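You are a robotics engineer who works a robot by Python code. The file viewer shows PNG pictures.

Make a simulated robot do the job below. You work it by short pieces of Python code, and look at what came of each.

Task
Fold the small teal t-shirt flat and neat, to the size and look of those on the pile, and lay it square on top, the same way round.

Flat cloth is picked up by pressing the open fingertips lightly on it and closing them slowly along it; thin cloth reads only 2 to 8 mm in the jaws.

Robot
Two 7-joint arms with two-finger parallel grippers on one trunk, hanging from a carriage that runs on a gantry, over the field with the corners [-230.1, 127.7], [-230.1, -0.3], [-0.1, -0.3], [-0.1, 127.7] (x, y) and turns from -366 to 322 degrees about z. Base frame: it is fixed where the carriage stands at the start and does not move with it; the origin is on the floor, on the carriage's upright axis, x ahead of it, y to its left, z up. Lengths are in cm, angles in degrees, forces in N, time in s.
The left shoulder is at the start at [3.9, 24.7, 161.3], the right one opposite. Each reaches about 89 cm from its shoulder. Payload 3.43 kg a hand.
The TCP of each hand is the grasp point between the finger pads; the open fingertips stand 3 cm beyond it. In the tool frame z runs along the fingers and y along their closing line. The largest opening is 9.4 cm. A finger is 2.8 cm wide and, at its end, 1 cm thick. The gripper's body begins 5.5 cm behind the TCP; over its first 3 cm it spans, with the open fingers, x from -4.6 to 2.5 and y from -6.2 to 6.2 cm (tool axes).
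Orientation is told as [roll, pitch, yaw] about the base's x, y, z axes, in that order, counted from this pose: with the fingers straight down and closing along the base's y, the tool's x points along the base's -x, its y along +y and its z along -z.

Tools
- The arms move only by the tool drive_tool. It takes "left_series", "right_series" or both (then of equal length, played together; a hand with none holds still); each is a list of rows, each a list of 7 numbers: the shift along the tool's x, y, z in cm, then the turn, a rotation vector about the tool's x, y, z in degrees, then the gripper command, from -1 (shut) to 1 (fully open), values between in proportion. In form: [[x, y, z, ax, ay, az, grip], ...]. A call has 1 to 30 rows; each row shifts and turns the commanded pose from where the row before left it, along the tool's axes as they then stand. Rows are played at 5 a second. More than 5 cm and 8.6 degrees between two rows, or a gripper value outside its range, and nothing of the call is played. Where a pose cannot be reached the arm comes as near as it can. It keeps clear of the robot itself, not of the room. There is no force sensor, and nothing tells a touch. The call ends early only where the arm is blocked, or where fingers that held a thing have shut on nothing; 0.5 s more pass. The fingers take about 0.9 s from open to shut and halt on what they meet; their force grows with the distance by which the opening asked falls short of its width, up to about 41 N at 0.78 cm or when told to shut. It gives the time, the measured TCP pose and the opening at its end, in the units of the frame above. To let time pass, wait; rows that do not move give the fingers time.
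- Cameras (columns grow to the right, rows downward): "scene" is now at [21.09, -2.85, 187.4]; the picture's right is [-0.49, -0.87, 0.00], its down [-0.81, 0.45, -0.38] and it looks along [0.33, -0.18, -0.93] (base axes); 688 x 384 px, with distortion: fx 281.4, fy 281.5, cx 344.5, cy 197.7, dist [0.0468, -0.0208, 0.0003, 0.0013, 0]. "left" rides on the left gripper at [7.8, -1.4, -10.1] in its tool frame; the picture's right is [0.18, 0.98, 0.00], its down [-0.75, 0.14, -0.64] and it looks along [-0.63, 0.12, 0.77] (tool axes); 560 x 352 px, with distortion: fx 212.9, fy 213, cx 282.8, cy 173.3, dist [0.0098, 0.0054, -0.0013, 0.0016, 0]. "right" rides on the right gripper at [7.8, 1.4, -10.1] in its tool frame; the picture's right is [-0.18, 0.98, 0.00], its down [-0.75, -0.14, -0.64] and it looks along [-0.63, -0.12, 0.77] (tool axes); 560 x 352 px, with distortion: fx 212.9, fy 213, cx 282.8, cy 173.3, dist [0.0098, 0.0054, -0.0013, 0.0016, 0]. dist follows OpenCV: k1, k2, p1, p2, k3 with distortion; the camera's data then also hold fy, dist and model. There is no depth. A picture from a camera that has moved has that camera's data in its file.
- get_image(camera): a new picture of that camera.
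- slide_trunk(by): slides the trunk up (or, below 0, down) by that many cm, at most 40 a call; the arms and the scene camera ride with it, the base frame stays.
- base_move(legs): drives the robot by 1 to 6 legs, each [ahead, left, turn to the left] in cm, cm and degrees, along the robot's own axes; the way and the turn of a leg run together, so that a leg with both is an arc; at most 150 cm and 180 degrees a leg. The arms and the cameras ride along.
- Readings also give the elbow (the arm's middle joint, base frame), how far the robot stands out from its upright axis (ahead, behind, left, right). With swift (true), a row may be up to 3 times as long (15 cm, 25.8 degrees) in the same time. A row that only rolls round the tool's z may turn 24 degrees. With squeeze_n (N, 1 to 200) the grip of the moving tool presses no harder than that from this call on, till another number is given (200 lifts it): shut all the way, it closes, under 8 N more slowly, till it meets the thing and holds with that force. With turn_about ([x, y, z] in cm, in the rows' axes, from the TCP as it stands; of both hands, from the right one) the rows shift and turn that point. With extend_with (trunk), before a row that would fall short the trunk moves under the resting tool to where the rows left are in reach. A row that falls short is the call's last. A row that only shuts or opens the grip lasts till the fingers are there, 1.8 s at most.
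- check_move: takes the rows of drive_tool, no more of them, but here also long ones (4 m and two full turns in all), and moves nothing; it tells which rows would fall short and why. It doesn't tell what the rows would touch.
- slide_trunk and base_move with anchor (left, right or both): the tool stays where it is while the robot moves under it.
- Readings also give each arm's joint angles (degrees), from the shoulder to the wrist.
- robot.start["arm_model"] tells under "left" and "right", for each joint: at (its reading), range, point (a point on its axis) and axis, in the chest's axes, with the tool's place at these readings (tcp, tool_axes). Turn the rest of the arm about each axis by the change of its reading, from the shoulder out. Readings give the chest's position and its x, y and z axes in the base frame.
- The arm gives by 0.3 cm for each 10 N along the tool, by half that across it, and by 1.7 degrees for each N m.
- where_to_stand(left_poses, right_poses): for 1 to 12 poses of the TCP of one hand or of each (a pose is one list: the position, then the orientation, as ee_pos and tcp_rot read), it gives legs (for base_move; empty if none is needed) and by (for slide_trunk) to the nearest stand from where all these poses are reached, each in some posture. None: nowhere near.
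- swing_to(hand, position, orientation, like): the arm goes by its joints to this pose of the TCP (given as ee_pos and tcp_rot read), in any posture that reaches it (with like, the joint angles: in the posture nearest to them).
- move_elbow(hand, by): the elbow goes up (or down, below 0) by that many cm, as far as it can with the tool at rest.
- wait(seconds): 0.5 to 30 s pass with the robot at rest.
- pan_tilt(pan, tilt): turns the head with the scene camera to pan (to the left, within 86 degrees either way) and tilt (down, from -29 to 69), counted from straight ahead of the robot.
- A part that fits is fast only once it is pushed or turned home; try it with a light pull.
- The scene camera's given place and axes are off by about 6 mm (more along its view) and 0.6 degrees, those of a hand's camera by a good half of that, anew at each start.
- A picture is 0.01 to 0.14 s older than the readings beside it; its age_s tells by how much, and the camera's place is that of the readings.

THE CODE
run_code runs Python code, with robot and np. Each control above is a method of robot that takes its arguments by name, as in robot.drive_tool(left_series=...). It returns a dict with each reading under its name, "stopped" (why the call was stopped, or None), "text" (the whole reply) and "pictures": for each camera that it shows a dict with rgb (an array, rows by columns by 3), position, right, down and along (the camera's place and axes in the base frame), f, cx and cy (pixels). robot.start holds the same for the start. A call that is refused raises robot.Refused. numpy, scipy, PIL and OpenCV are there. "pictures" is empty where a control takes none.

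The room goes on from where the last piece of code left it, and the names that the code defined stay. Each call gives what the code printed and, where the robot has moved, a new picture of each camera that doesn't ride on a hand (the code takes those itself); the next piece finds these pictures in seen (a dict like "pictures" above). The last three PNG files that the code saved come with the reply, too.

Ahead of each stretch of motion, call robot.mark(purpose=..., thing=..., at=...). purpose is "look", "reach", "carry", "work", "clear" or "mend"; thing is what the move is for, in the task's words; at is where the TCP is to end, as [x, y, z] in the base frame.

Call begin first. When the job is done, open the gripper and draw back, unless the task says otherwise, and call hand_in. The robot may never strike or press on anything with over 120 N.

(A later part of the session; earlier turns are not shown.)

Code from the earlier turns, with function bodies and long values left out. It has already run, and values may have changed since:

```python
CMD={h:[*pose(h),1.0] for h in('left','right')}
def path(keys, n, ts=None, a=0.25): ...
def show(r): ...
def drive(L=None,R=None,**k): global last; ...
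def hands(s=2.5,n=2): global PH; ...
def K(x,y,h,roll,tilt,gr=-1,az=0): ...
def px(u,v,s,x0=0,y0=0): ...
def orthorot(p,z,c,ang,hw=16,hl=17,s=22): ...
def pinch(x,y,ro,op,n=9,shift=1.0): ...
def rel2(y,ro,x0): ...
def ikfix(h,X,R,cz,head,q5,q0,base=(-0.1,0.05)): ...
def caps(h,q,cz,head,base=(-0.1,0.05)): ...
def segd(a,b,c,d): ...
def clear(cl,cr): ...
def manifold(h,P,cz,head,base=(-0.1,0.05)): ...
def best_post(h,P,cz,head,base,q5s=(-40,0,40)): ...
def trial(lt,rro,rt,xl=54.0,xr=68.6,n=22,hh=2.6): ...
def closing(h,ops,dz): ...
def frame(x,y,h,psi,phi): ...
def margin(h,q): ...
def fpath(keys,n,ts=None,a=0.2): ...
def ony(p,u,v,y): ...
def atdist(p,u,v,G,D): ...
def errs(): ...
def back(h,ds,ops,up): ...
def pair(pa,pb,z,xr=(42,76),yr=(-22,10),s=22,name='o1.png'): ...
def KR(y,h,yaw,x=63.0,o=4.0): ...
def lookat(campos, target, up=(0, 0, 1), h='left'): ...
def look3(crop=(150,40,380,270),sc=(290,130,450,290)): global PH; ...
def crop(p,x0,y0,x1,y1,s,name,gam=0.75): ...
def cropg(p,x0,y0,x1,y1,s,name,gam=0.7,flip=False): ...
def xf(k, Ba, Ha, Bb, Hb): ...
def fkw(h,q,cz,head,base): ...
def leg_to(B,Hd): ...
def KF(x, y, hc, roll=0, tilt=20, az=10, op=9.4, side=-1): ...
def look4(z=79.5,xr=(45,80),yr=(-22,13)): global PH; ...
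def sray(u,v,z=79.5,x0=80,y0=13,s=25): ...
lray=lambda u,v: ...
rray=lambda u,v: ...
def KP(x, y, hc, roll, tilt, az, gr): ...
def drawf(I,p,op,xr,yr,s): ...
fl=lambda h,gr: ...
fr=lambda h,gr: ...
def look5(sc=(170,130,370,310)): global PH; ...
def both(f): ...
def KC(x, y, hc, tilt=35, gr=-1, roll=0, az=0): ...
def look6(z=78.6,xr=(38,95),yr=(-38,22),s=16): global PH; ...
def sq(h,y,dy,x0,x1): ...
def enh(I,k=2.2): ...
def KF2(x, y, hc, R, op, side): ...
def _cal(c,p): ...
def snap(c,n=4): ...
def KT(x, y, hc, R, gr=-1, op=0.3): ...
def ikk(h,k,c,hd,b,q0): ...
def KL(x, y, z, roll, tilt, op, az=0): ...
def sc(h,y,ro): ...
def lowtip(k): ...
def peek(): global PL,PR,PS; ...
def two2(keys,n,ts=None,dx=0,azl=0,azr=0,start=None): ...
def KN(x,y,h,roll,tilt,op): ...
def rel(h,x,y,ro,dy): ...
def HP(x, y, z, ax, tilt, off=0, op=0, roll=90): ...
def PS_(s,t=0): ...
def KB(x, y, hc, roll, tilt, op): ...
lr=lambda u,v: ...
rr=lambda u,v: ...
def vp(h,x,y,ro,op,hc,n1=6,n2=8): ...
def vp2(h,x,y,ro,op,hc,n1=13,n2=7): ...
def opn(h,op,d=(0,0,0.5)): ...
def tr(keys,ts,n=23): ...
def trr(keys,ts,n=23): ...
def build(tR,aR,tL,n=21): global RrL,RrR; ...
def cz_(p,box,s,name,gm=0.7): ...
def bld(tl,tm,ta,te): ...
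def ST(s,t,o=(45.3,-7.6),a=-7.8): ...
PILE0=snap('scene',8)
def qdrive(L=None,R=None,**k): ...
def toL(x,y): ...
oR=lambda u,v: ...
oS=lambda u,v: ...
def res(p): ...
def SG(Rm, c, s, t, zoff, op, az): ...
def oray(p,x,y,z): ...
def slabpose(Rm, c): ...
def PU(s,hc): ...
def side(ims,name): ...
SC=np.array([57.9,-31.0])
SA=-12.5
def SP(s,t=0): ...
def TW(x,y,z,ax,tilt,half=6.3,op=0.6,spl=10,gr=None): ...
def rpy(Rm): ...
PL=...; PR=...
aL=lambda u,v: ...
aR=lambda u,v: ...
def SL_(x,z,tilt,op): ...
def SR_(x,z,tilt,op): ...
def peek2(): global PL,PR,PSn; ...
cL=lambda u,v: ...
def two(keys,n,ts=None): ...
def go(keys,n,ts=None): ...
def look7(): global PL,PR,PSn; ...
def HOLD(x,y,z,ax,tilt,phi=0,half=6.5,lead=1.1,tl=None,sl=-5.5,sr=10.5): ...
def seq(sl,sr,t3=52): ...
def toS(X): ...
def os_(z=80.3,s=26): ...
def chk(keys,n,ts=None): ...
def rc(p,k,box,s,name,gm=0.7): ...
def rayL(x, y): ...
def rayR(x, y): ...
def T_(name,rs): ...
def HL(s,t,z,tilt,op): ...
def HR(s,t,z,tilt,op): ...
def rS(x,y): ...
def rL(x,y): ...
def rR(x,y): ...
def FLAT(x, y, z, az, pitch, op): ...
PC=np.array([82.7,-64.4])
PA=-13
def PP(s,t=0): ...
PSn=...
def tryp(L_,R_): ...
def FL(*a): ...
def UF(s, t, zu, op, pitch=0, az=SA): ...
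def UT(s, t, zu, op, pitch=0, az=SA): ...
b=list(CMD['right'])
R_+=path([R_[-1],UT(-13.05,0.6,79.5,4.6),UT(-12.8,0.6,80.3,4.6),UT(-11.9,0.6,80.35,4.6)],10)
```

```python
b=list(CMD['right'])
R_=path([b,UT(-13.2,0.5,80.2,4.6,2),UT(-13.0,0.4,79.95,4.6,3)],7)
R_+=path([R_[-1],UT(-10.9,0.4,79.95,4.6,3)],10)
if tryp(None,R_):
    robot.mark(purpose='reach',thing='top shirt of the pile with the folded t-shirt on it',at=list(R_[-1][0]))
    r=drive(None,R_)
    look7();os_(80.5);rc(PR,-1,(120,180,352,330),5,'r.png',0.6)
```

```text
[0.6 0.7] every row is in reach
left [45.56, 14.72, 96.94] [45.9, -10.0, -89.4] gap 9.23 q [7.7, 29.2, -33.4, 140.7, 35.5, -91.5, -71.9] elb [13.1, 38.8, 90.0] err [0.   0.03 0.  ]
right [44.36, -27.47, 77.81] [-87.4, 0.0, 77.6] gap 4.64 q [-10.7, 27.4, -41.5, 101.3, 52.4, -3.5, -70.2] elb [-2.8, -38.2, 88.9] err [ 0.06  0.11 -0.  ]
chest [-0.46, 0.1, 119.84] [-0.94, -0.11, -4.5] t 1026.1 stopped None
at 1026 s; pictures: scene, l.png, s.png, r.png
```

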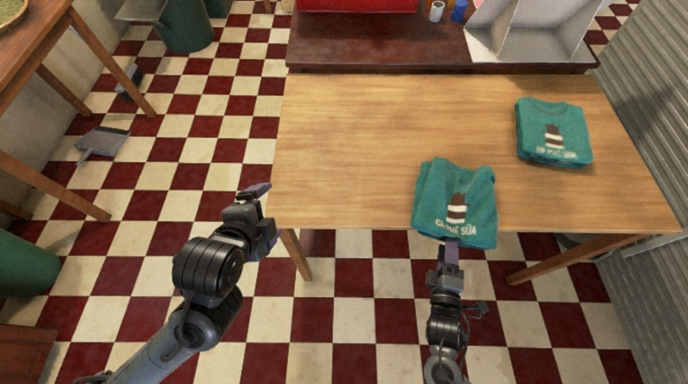

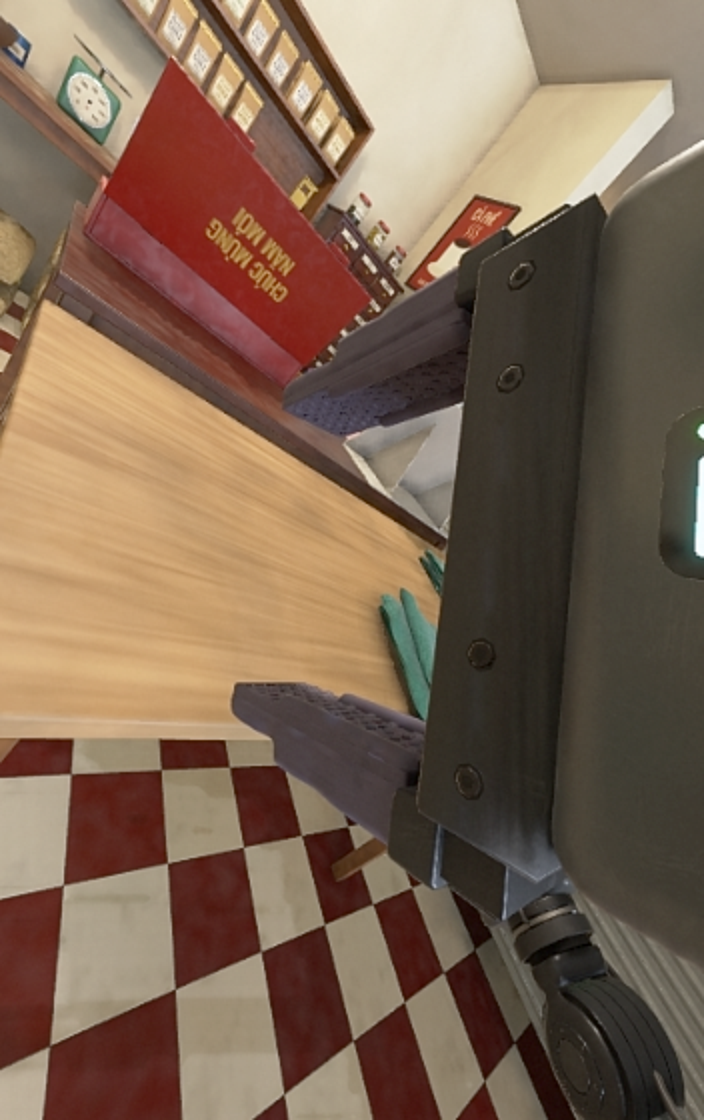

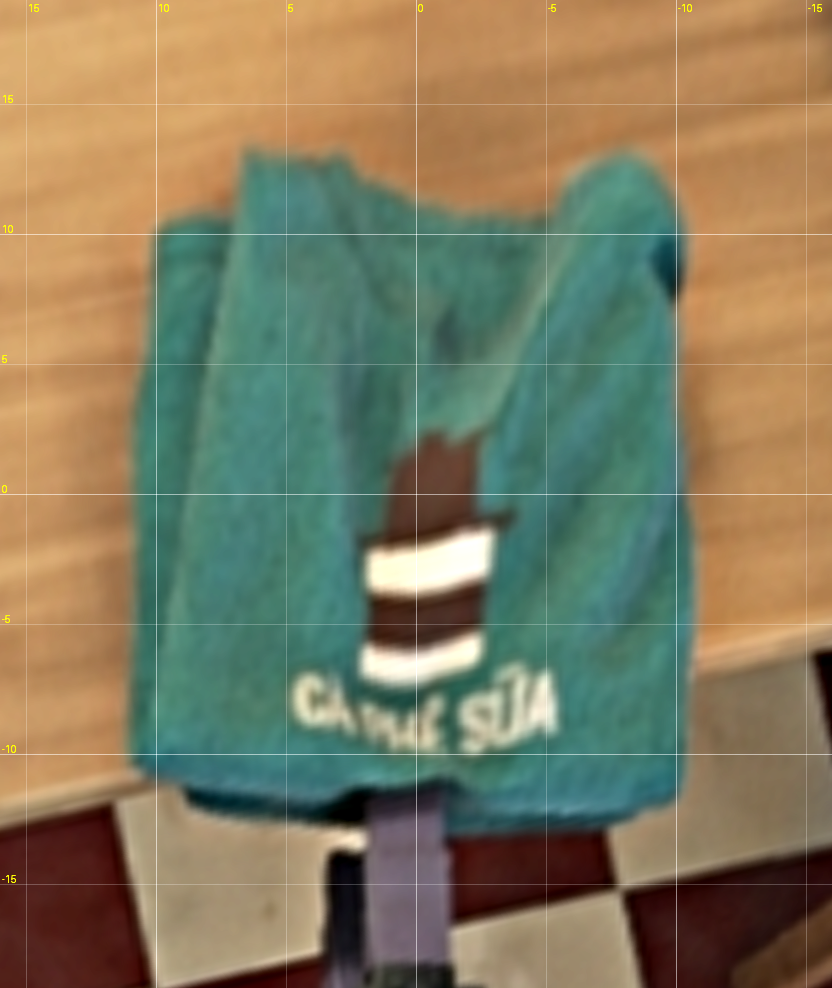

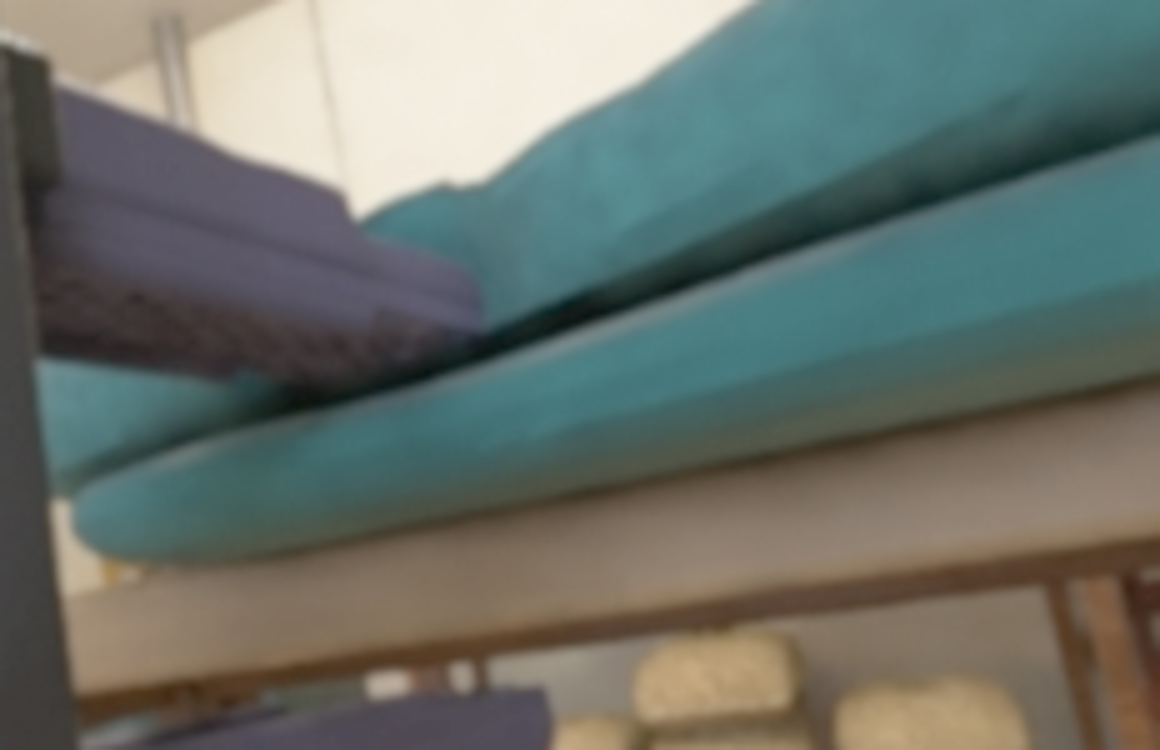

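```python
a=list(CMD['left'])
def HL2(s,t,z,tilt=40,op=5,ax=-38): return HP(*SP(s,t),z,ax,tilt,0,op,-90)
L_=path([a,HL2(-7,13,91),HL2(-5.0,7.0,85),HL2(-5.0,7.0,81.6)],22,[0,2.4,3.4,4.6])
ok=tryp(L_,None)
```

```text
[3.9 4.4]  every row is in reach
at 1026 s; pictures: scene
```

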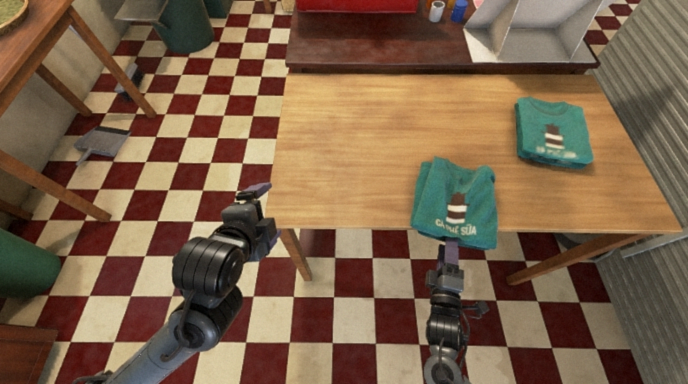

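```python
robot.mark(purpose='reach',thing='small teal t-shirt',at=list(L_[-1][0]))
r=drive(L_,None)
look7();os_(80.5);rc(PR,-1,(120,180,352,330),5,'r.png',0.6)
```

```text
left [54.52, -23.07, 85.59] [39.9, -0.2, -128.0] gap 5.02 q [34.1, -11.9, -46.0, 74.0, -14.8, -66.3, -57.2] elb [24.8, 13.7, 94.0] err [-0.    0.01  0.08]
right [44.38, -27.48, 77.81] [-87.2, 0.0, 77.6] gap 4.64 q [-10.7, 27.4, -41.5, 101.4, 52.5, -3.8, -70.4] elb [-2.8, -38.2, 88.9] err [ 0.08  0.1  -0.  ]
chest [-0.43, 0.08, 119.83] [-0.94, -0.11, -4.5] t 1031.5 stopped None
at 1032 s; pictures: scene, l.png, s.png, r.png
```

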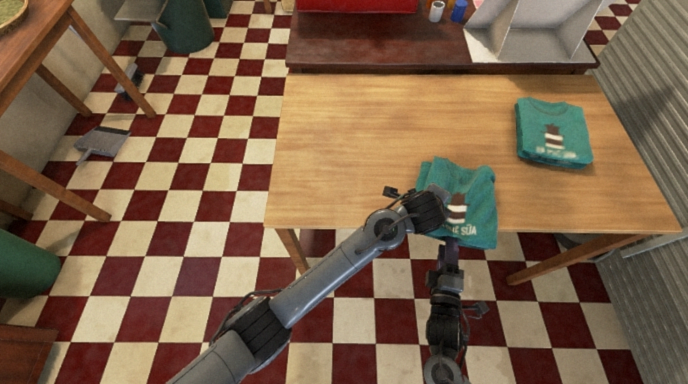

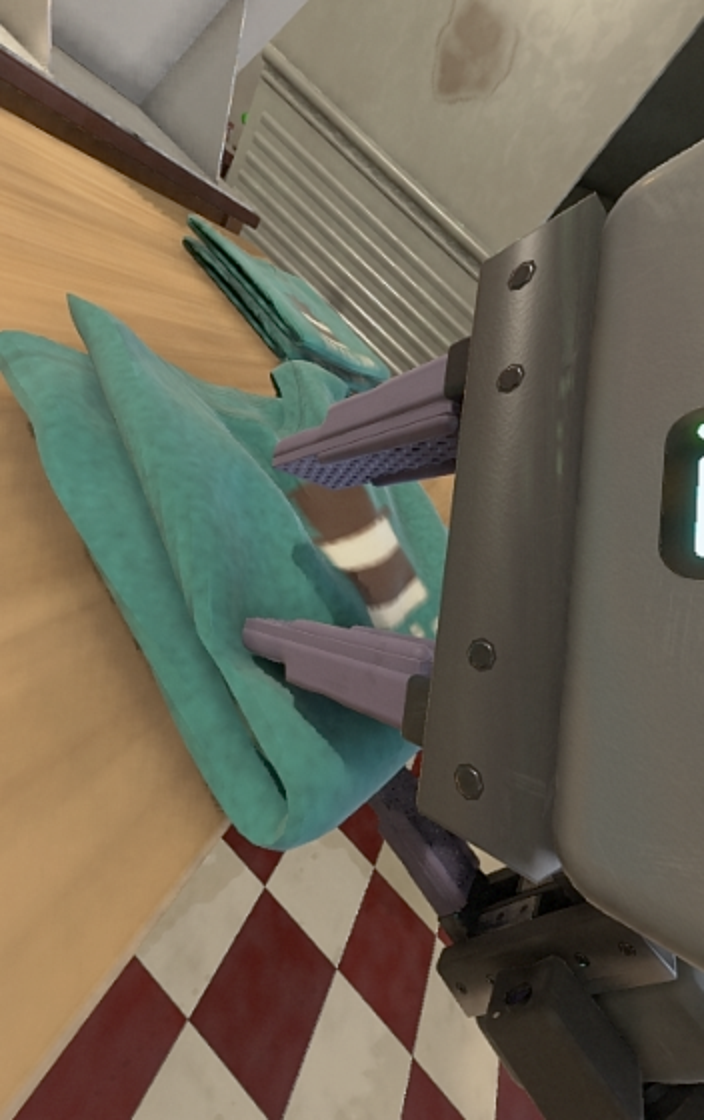

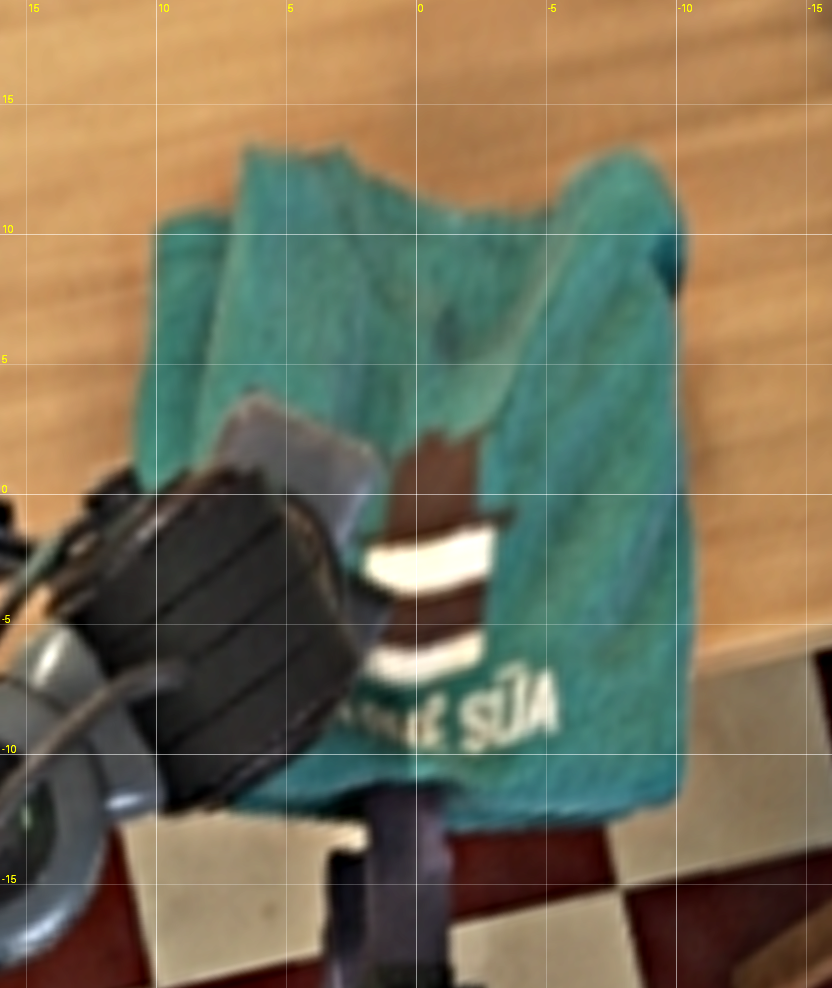

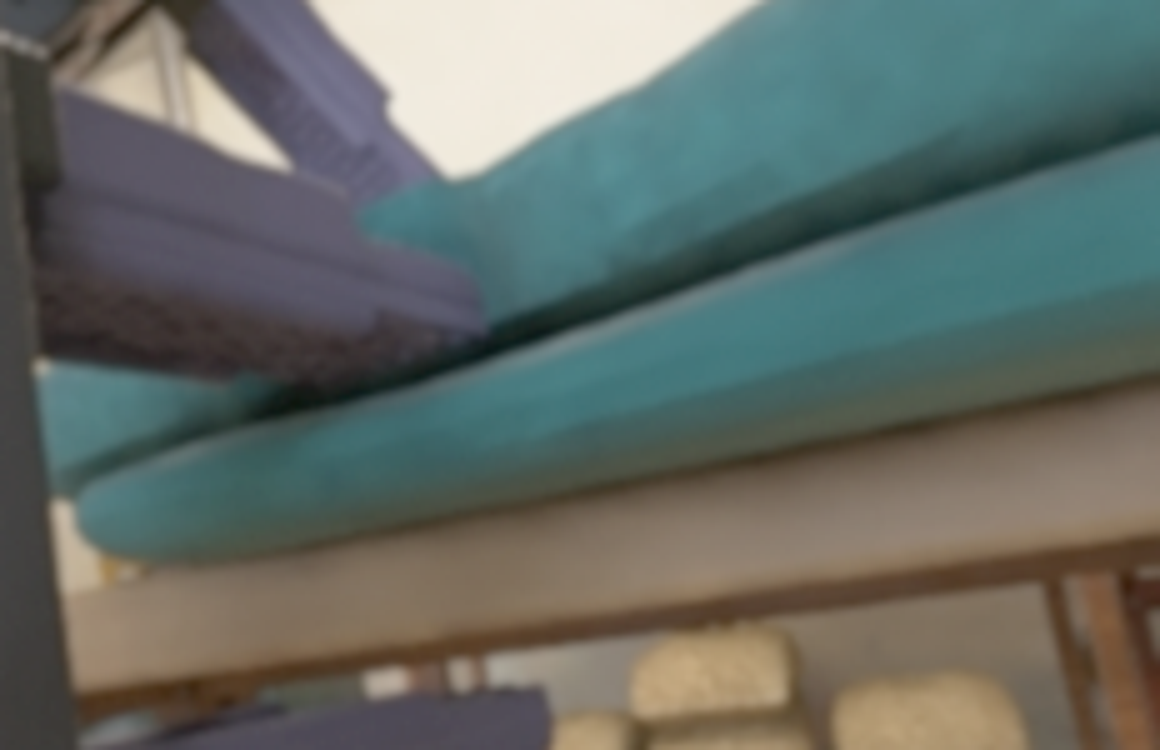

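```python
b=list(CMD['right'])
R_=path([b,UT(-8.75,0.4,79.95,4.6,2)],11)
if tryp(None,R_):
    robot.mark(purpose='reach',thing='top shirt of the pile with the folded t-shirt on it',at=list(R_[-1][0]))
    r=drive(None,R_)
    look7();os_(80.5);rc(PR,-1,(120,180,352,330),5,'r.png',0.6)
```

```text
[0.2 0.1] every row is in reach
left [54.52, -23.05, 85.57] [39.9, -0.2, -127.9] gap 5.02 q [34.1, -11.9, -46.0, 74.0, -14.8, -66.3, -57.2] elb [24.8, 13.7, 94.0] err [-0.    0.03  0.06]
right [46.48, -27.97, 77.75] [-87.9, 0.0, 77.6] gap 4.64 q [-8.1, 26.6, -40.7, 98.4, 50.8, -3.6, -69.0] elb [-1.3, -37.9, 88.6] err [ 0.04  0.08 -0.01]
chest [-0.43, 0.09, 119.83] [-0.93, -0.11, -4.5] t 1034.2 stopped None
at 1034 s; pictures: scene, l.png, s.png, r.png
```

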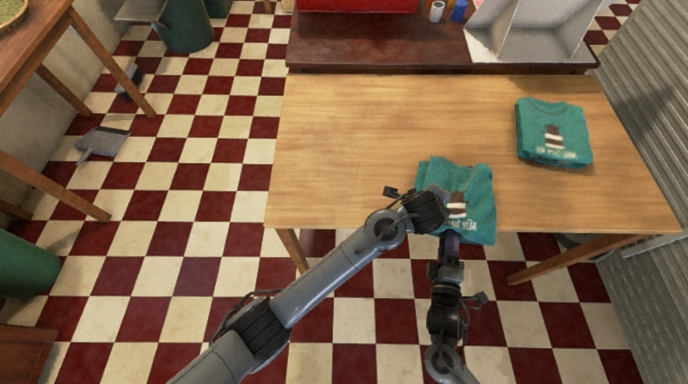

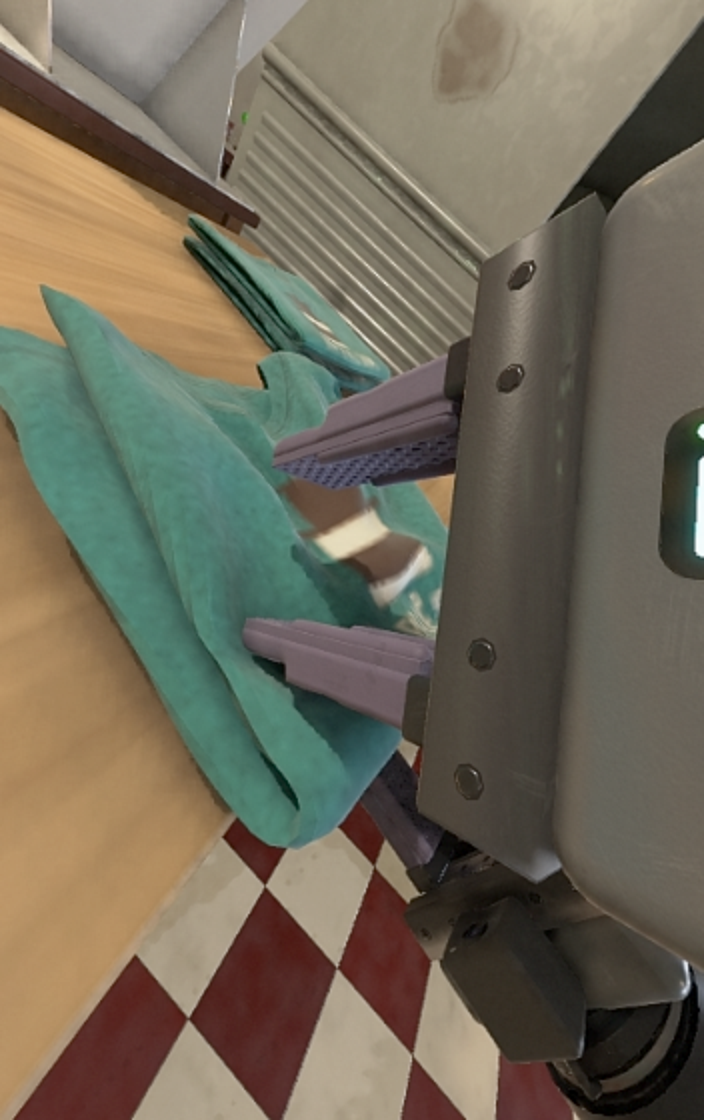

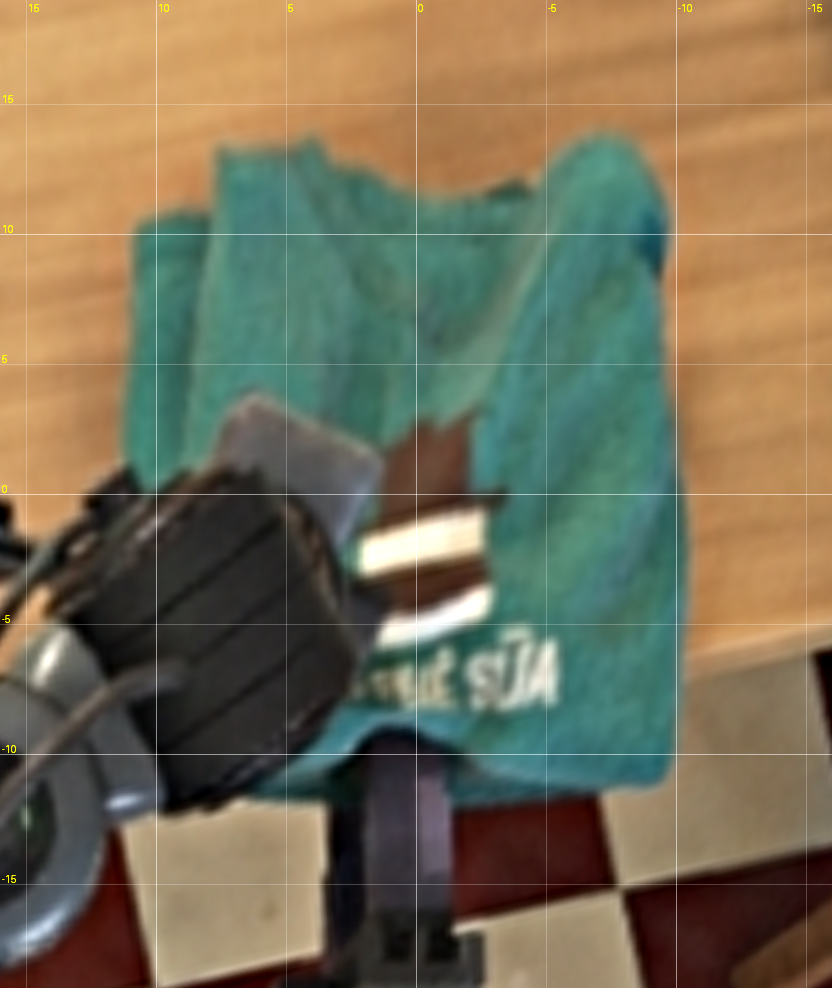

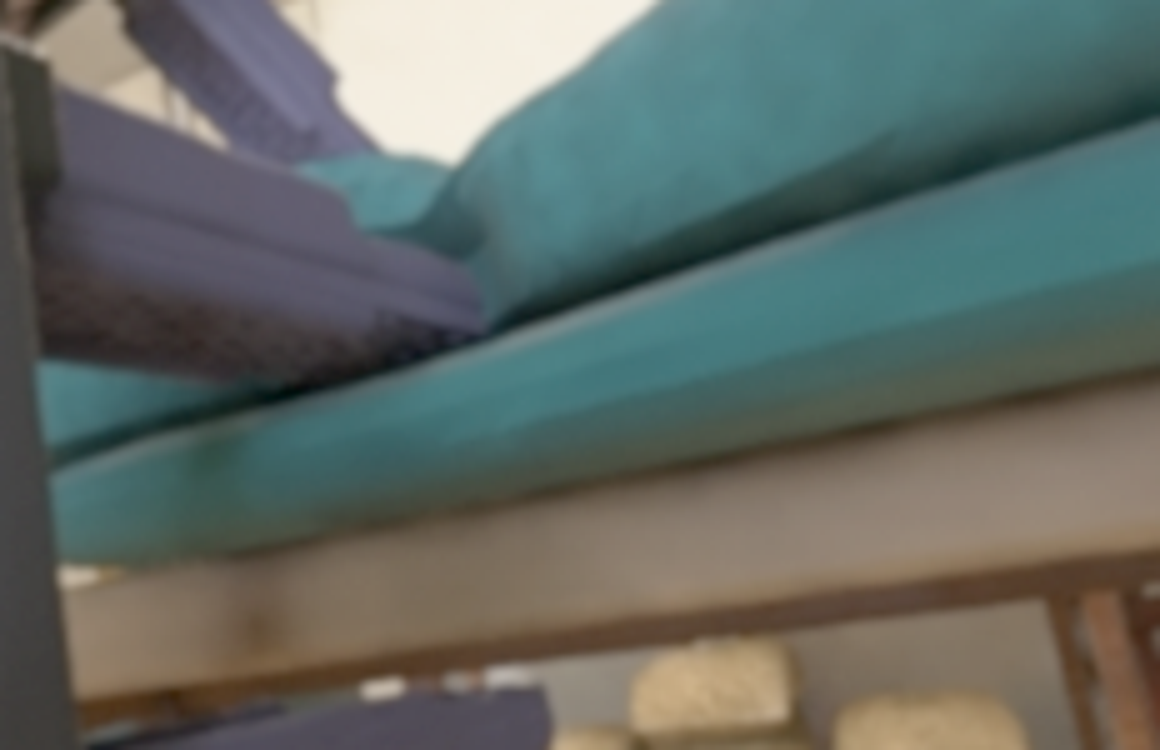

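```python
b=list(CMD['right'])
R_=path([b,UT(-8.75,0.4,79.93,2.2,0)],6)
k=UT(-8.75,0.4,79.85,1.6,0);R_+=[k,(k[0]+[0,0,0.01],k[1],-1),(k[0]+[0,0,0.01],k[1],-1)]
if tryp(None,R_):
    robot.mark(purpose='reach',thing='top shirt of the pile with the folded t-shirt on it',at=list(R_[-1][0]))
    r=drive(None,R_)
    look7();os_(80.5);rc(PR,-1,(120,180,352,330),5,'r.png',0.6)
```

```text
[0.2 0.4] every row is in reach
left [54.52, -23.06, 85.57] [39.9, -0.2, -128.0] gap 5.02 q [34.1, -11.9, -46.0, 74.0, -14.8, -66.3, -57.2] elb [24.8, 13.7, 94.0] err [-0.    0.02  0.06]
right [46.53, -28.0, 79.03] [-89.8, 0.3, 77.7] gap 1.29 q [-8.0, 26.9, -40.7, 99.6, 51.4, -2.7, -69.9] elb [-1.3, -38.1, 88.7] err [ 0.01  0.07 -0.03]
chest [-0.45, 0.09, 119.83] [-0.94, -0.11, -4.5] t 1036.5 stopped None
at 1037 s; pictures: scene, l.png, s.png, r.png
```

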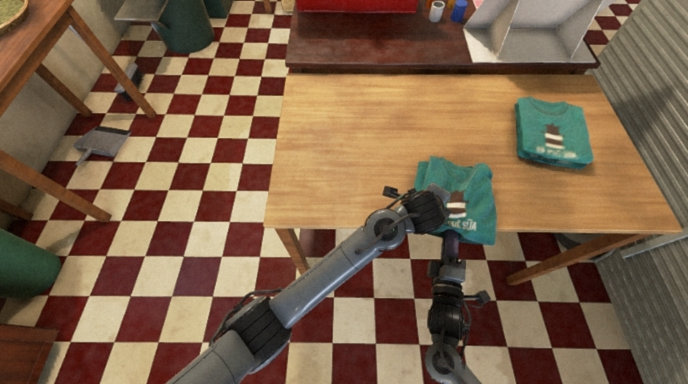

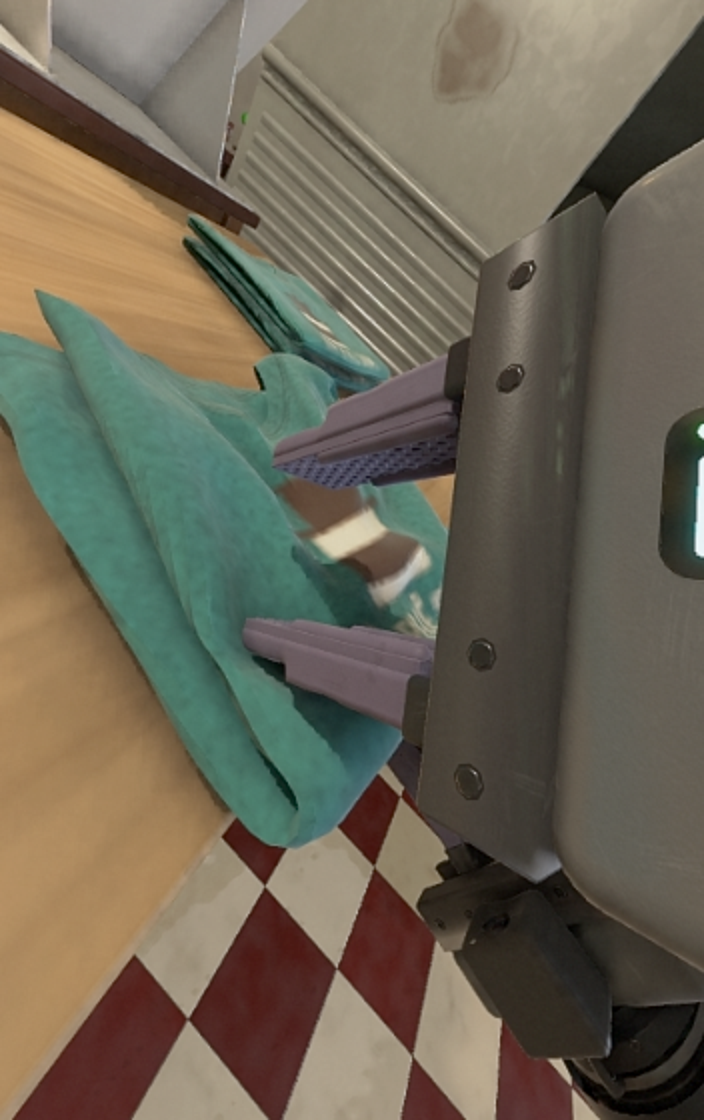

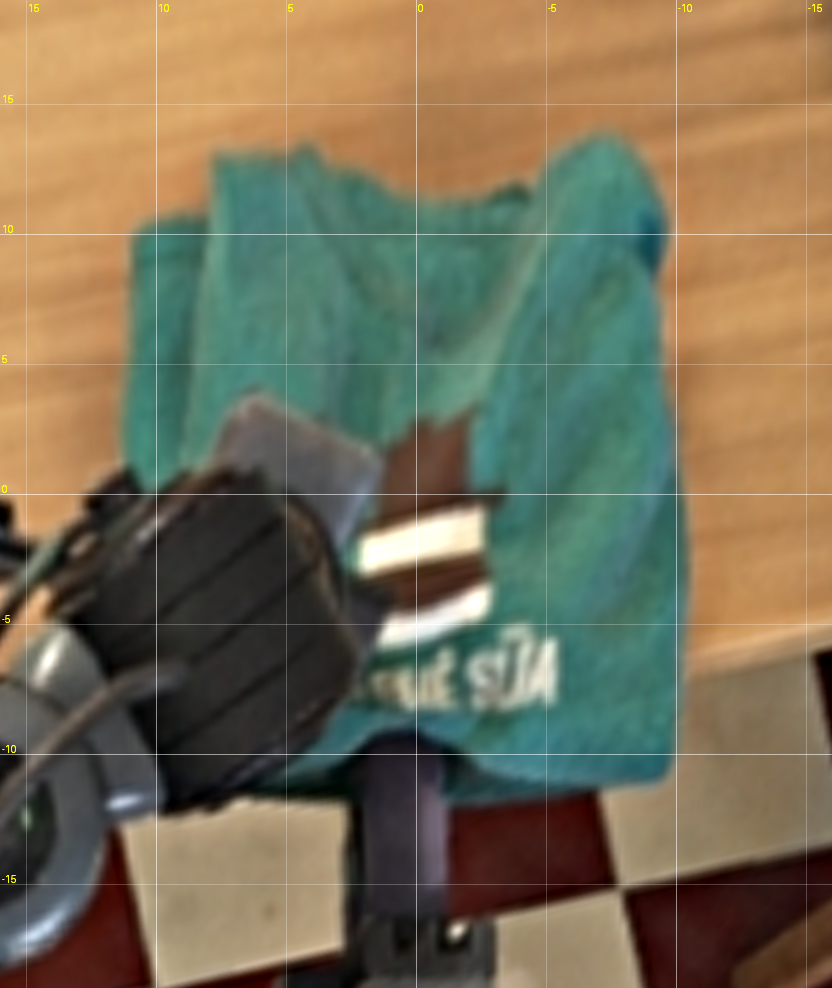

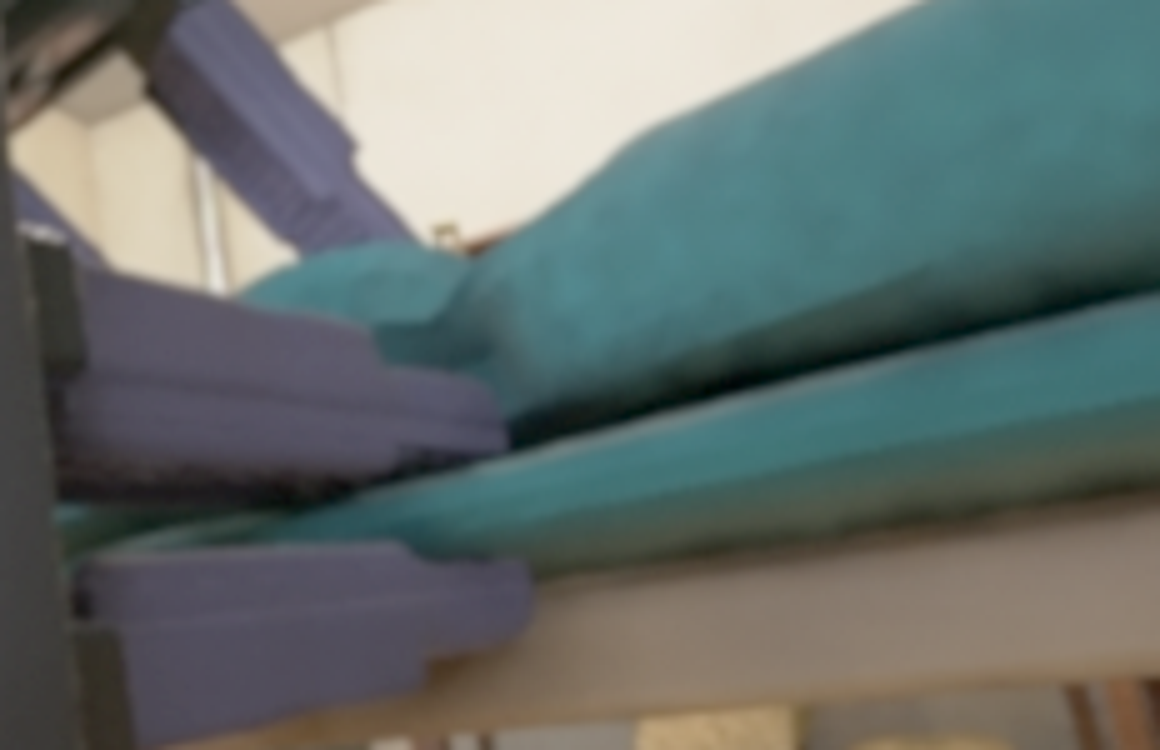

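```python
a=list(CMD['left']);b=list(CMD['right'])
L_=path([a,HL2(-5.2,7.2,85.5),HL2(-8,22,94,45,8)],14,[0,1,3])
R_=[tuple(b)]*7+path([b,(b[0]+[0,0,3.0],b[1],-1)],7)
if tryp(L_,R_):
    robot.mark(purpose='carry',thing='top shirt of the pile with the folded t-shirt on it',at=list(R_[-1][0]))
    r=drive(L_,R_)
    look7();os_(83.5)
```

```text
[3.  0.7] [0.5 0. ] every row is in reach
left [55.37, -8.23, 98.92] [44.8, -0.2, -128.1] gap 7.94 q [69.2, 20.5, -65.7, 100.8, -67.5, -42.3, 23.1] elb [37.0, 31.2, 109.5] err [-0.04 -0.   -0.03]
right [46.58, -28.01, 82.02] [-89.9, -0.1, 77.6] gap 1.29 q [-8.4, 28.5, -40.1, 105.2, 51.5, -6.1, -72.3] elb [-1.5, -39.0, 89.2] err [ 0.06  0.06 -0.04]
chest [-0.46, 0.09, 119.93] [-0.94, -0.11, -4.5] t 1041.8 stopped None
at 1042 s; pictures: scene, l.png, r.png, s.png
```

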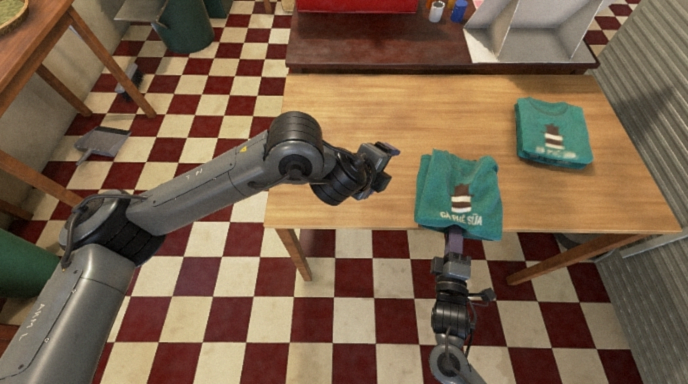

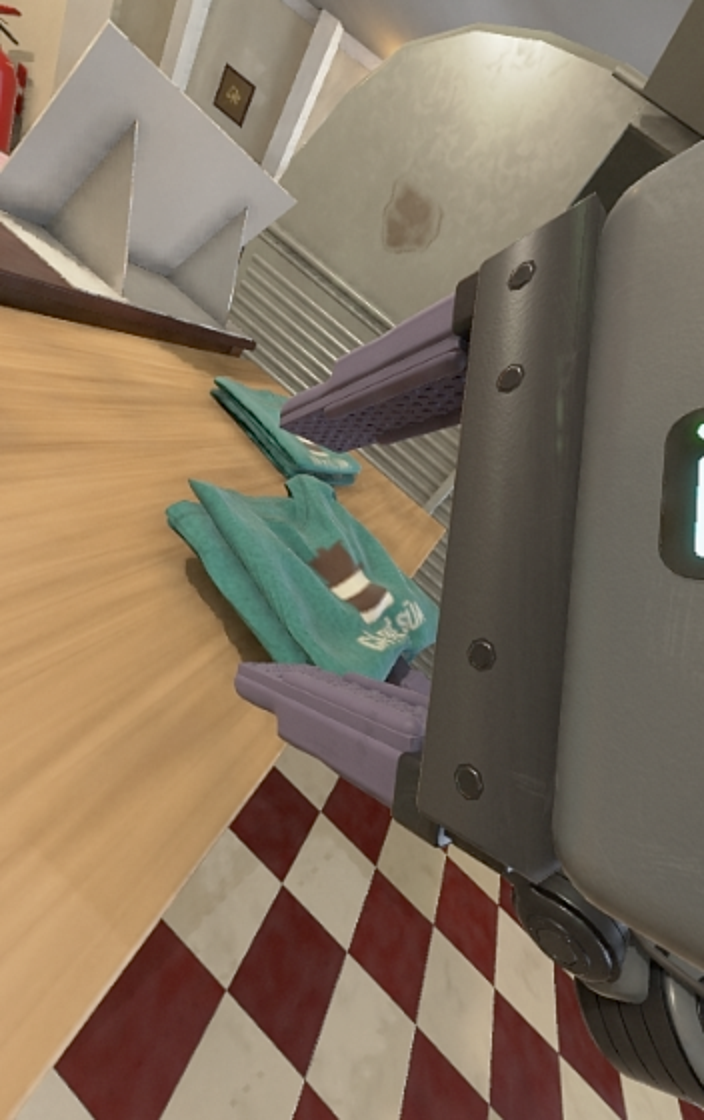

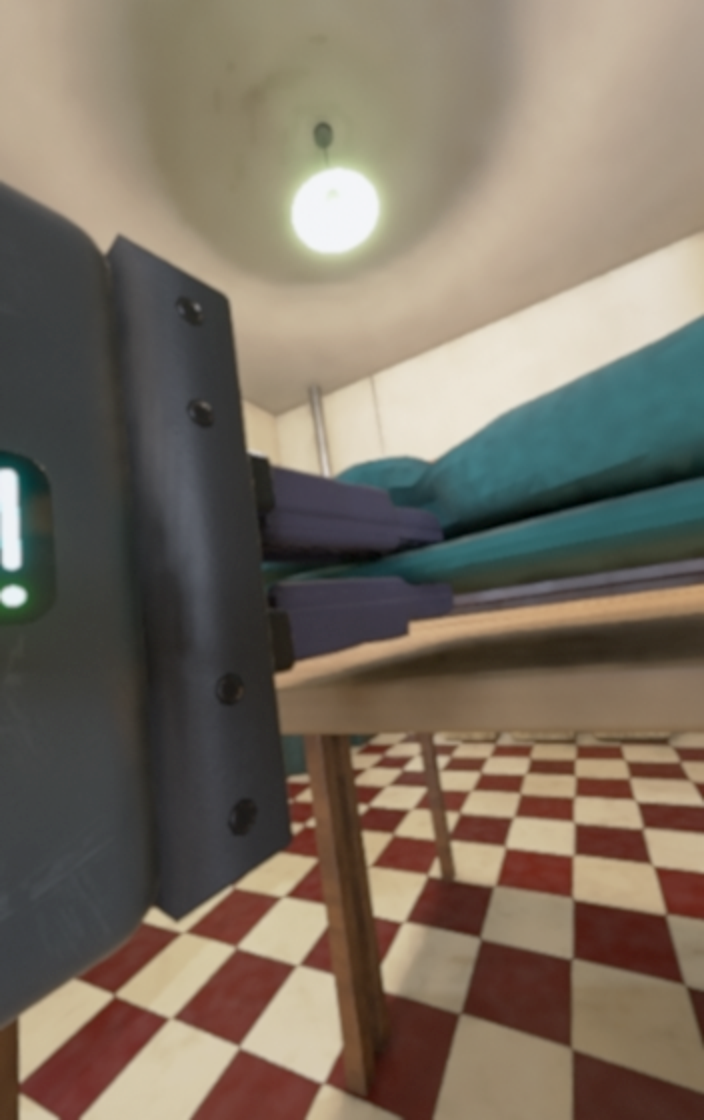

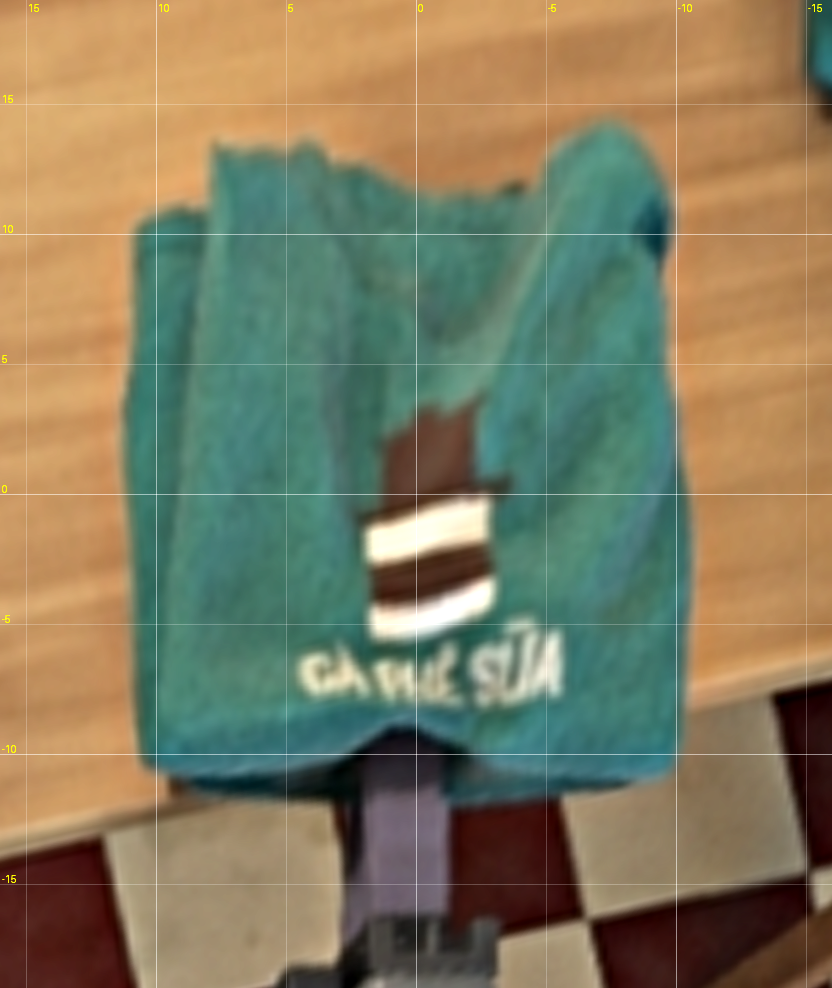

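```python
A=enh(orthorot(PSn,81.5,PC,PA,15,17,20),1.5);B=enh(orthorot(PILE0,83.4,PC,PA,15,17,20),1.5)
side([A,B],'s.png')
print(PSn['position'],PILE0['position'])
enh(orthorot(PSn,82.0,SC,SA,14,16,30),1.5).save('r.png')
```

```text
[ 22.02023762  -1.07347481 148.10666121] [ 16.65779301  12.06059949 150.5991994 ]
at 1042 s; pictures: s.png, r.png
```

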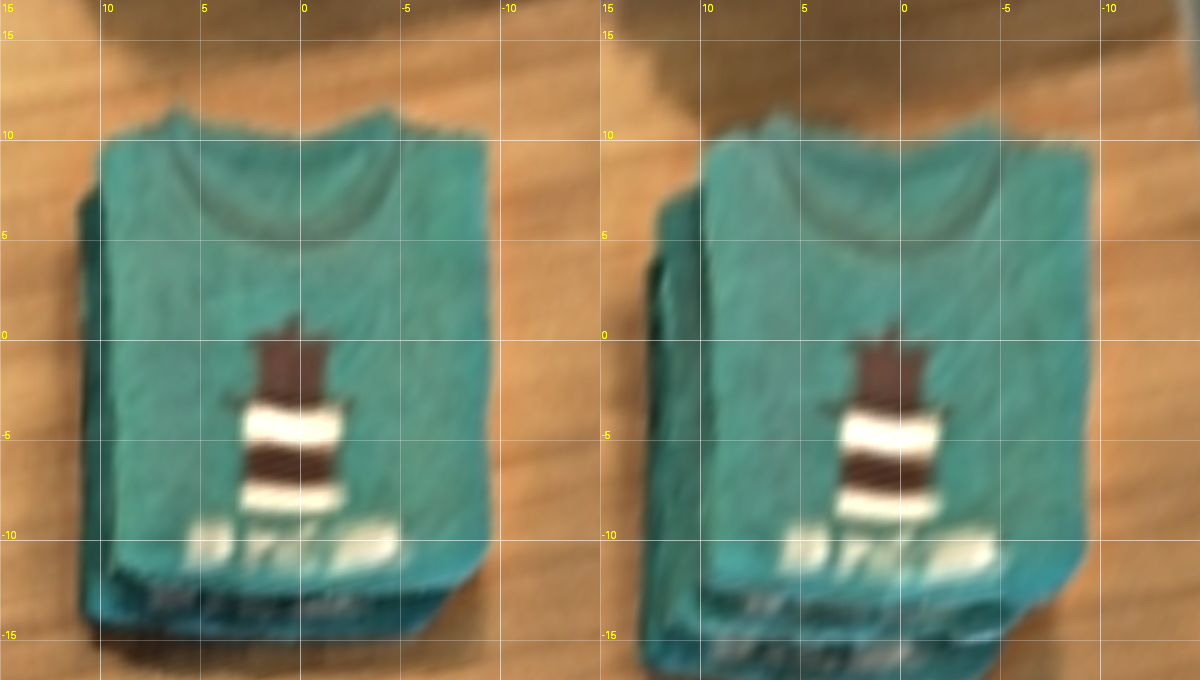

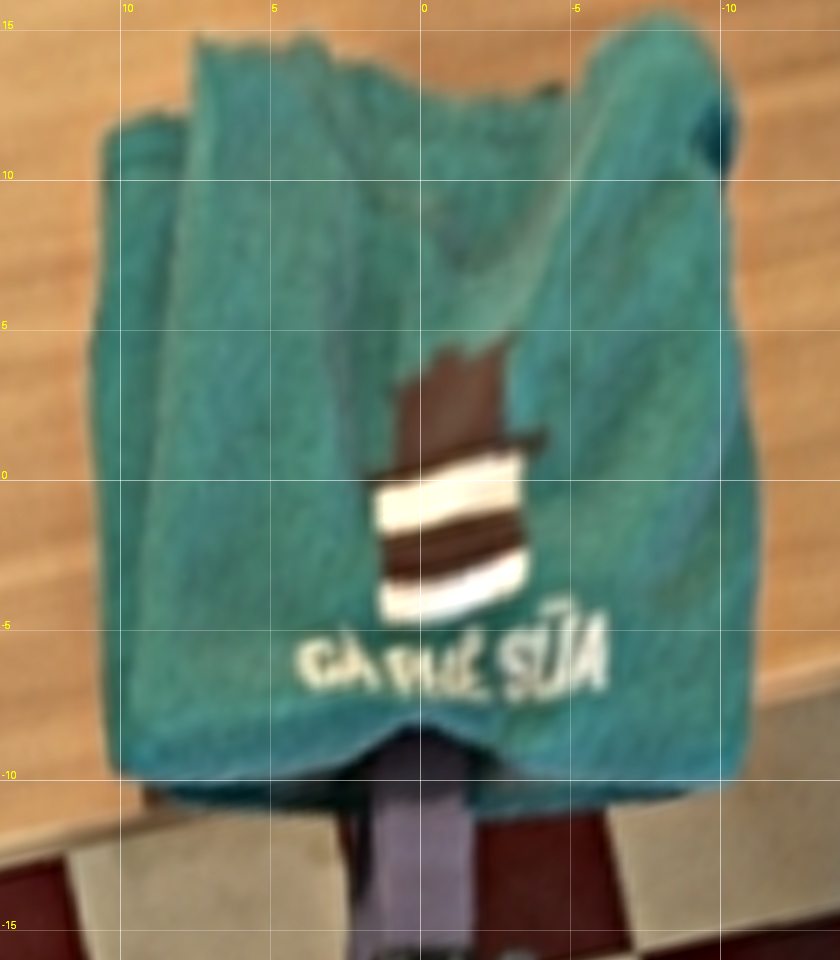

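```python
b=list(CMD['right'])
AZ=-12.9
p0=SP(-8.75,0.4);p1=PP(-13.1,0.6)
R_=path([b,FL(*(p0+0.12*(p1-p0)),86,SA,0),FL(*(p0+0.6*(p1-p0)),87.5,AZ,1),FL(*p1,86.3,AZ,4)],30,[0,1,2.4,3.8])
if tryp(None,R_):
    robot.mark(purpose='carry',thing='small teal t-shirt',at=list(R_[-1][0]))
    r=drive(None,R_)
    look7();enh(orthorot(PSn,85.5,PC,PA,16,19,26),1.5).save('s.png');rc(PL,1,(80,150,220,290),6,'l.png',0.8)
```

```text
[2.4 0.3] every row is in reach
left [55.43, -8.21, 98.96] [44.7, -0.2, -128.1] gap 7.94 q [69.3, 20.4, -65.6, 100.6, -67.7, -42.3, 23.2] elb [37.0, 31.2, 109.5] err [0.02 0.02 0.01]
right [67.16, -60.02, 86.45] [-86.2, -0.1, 77.2] gap 1.29 q [28.1, 40.6, -26.8, 55.1, 10.0, 4.8, -40.5] elb [15.1, -46.8, 97.7] err [ 0.01  0.18 -0.06]
chest [-0.47, 0.1, 119.87] [-0.94, -0.11, -4.5] t 1048.3 stopped None
at 1049 s; pictures: scene, r.png, s.png, l.png
```

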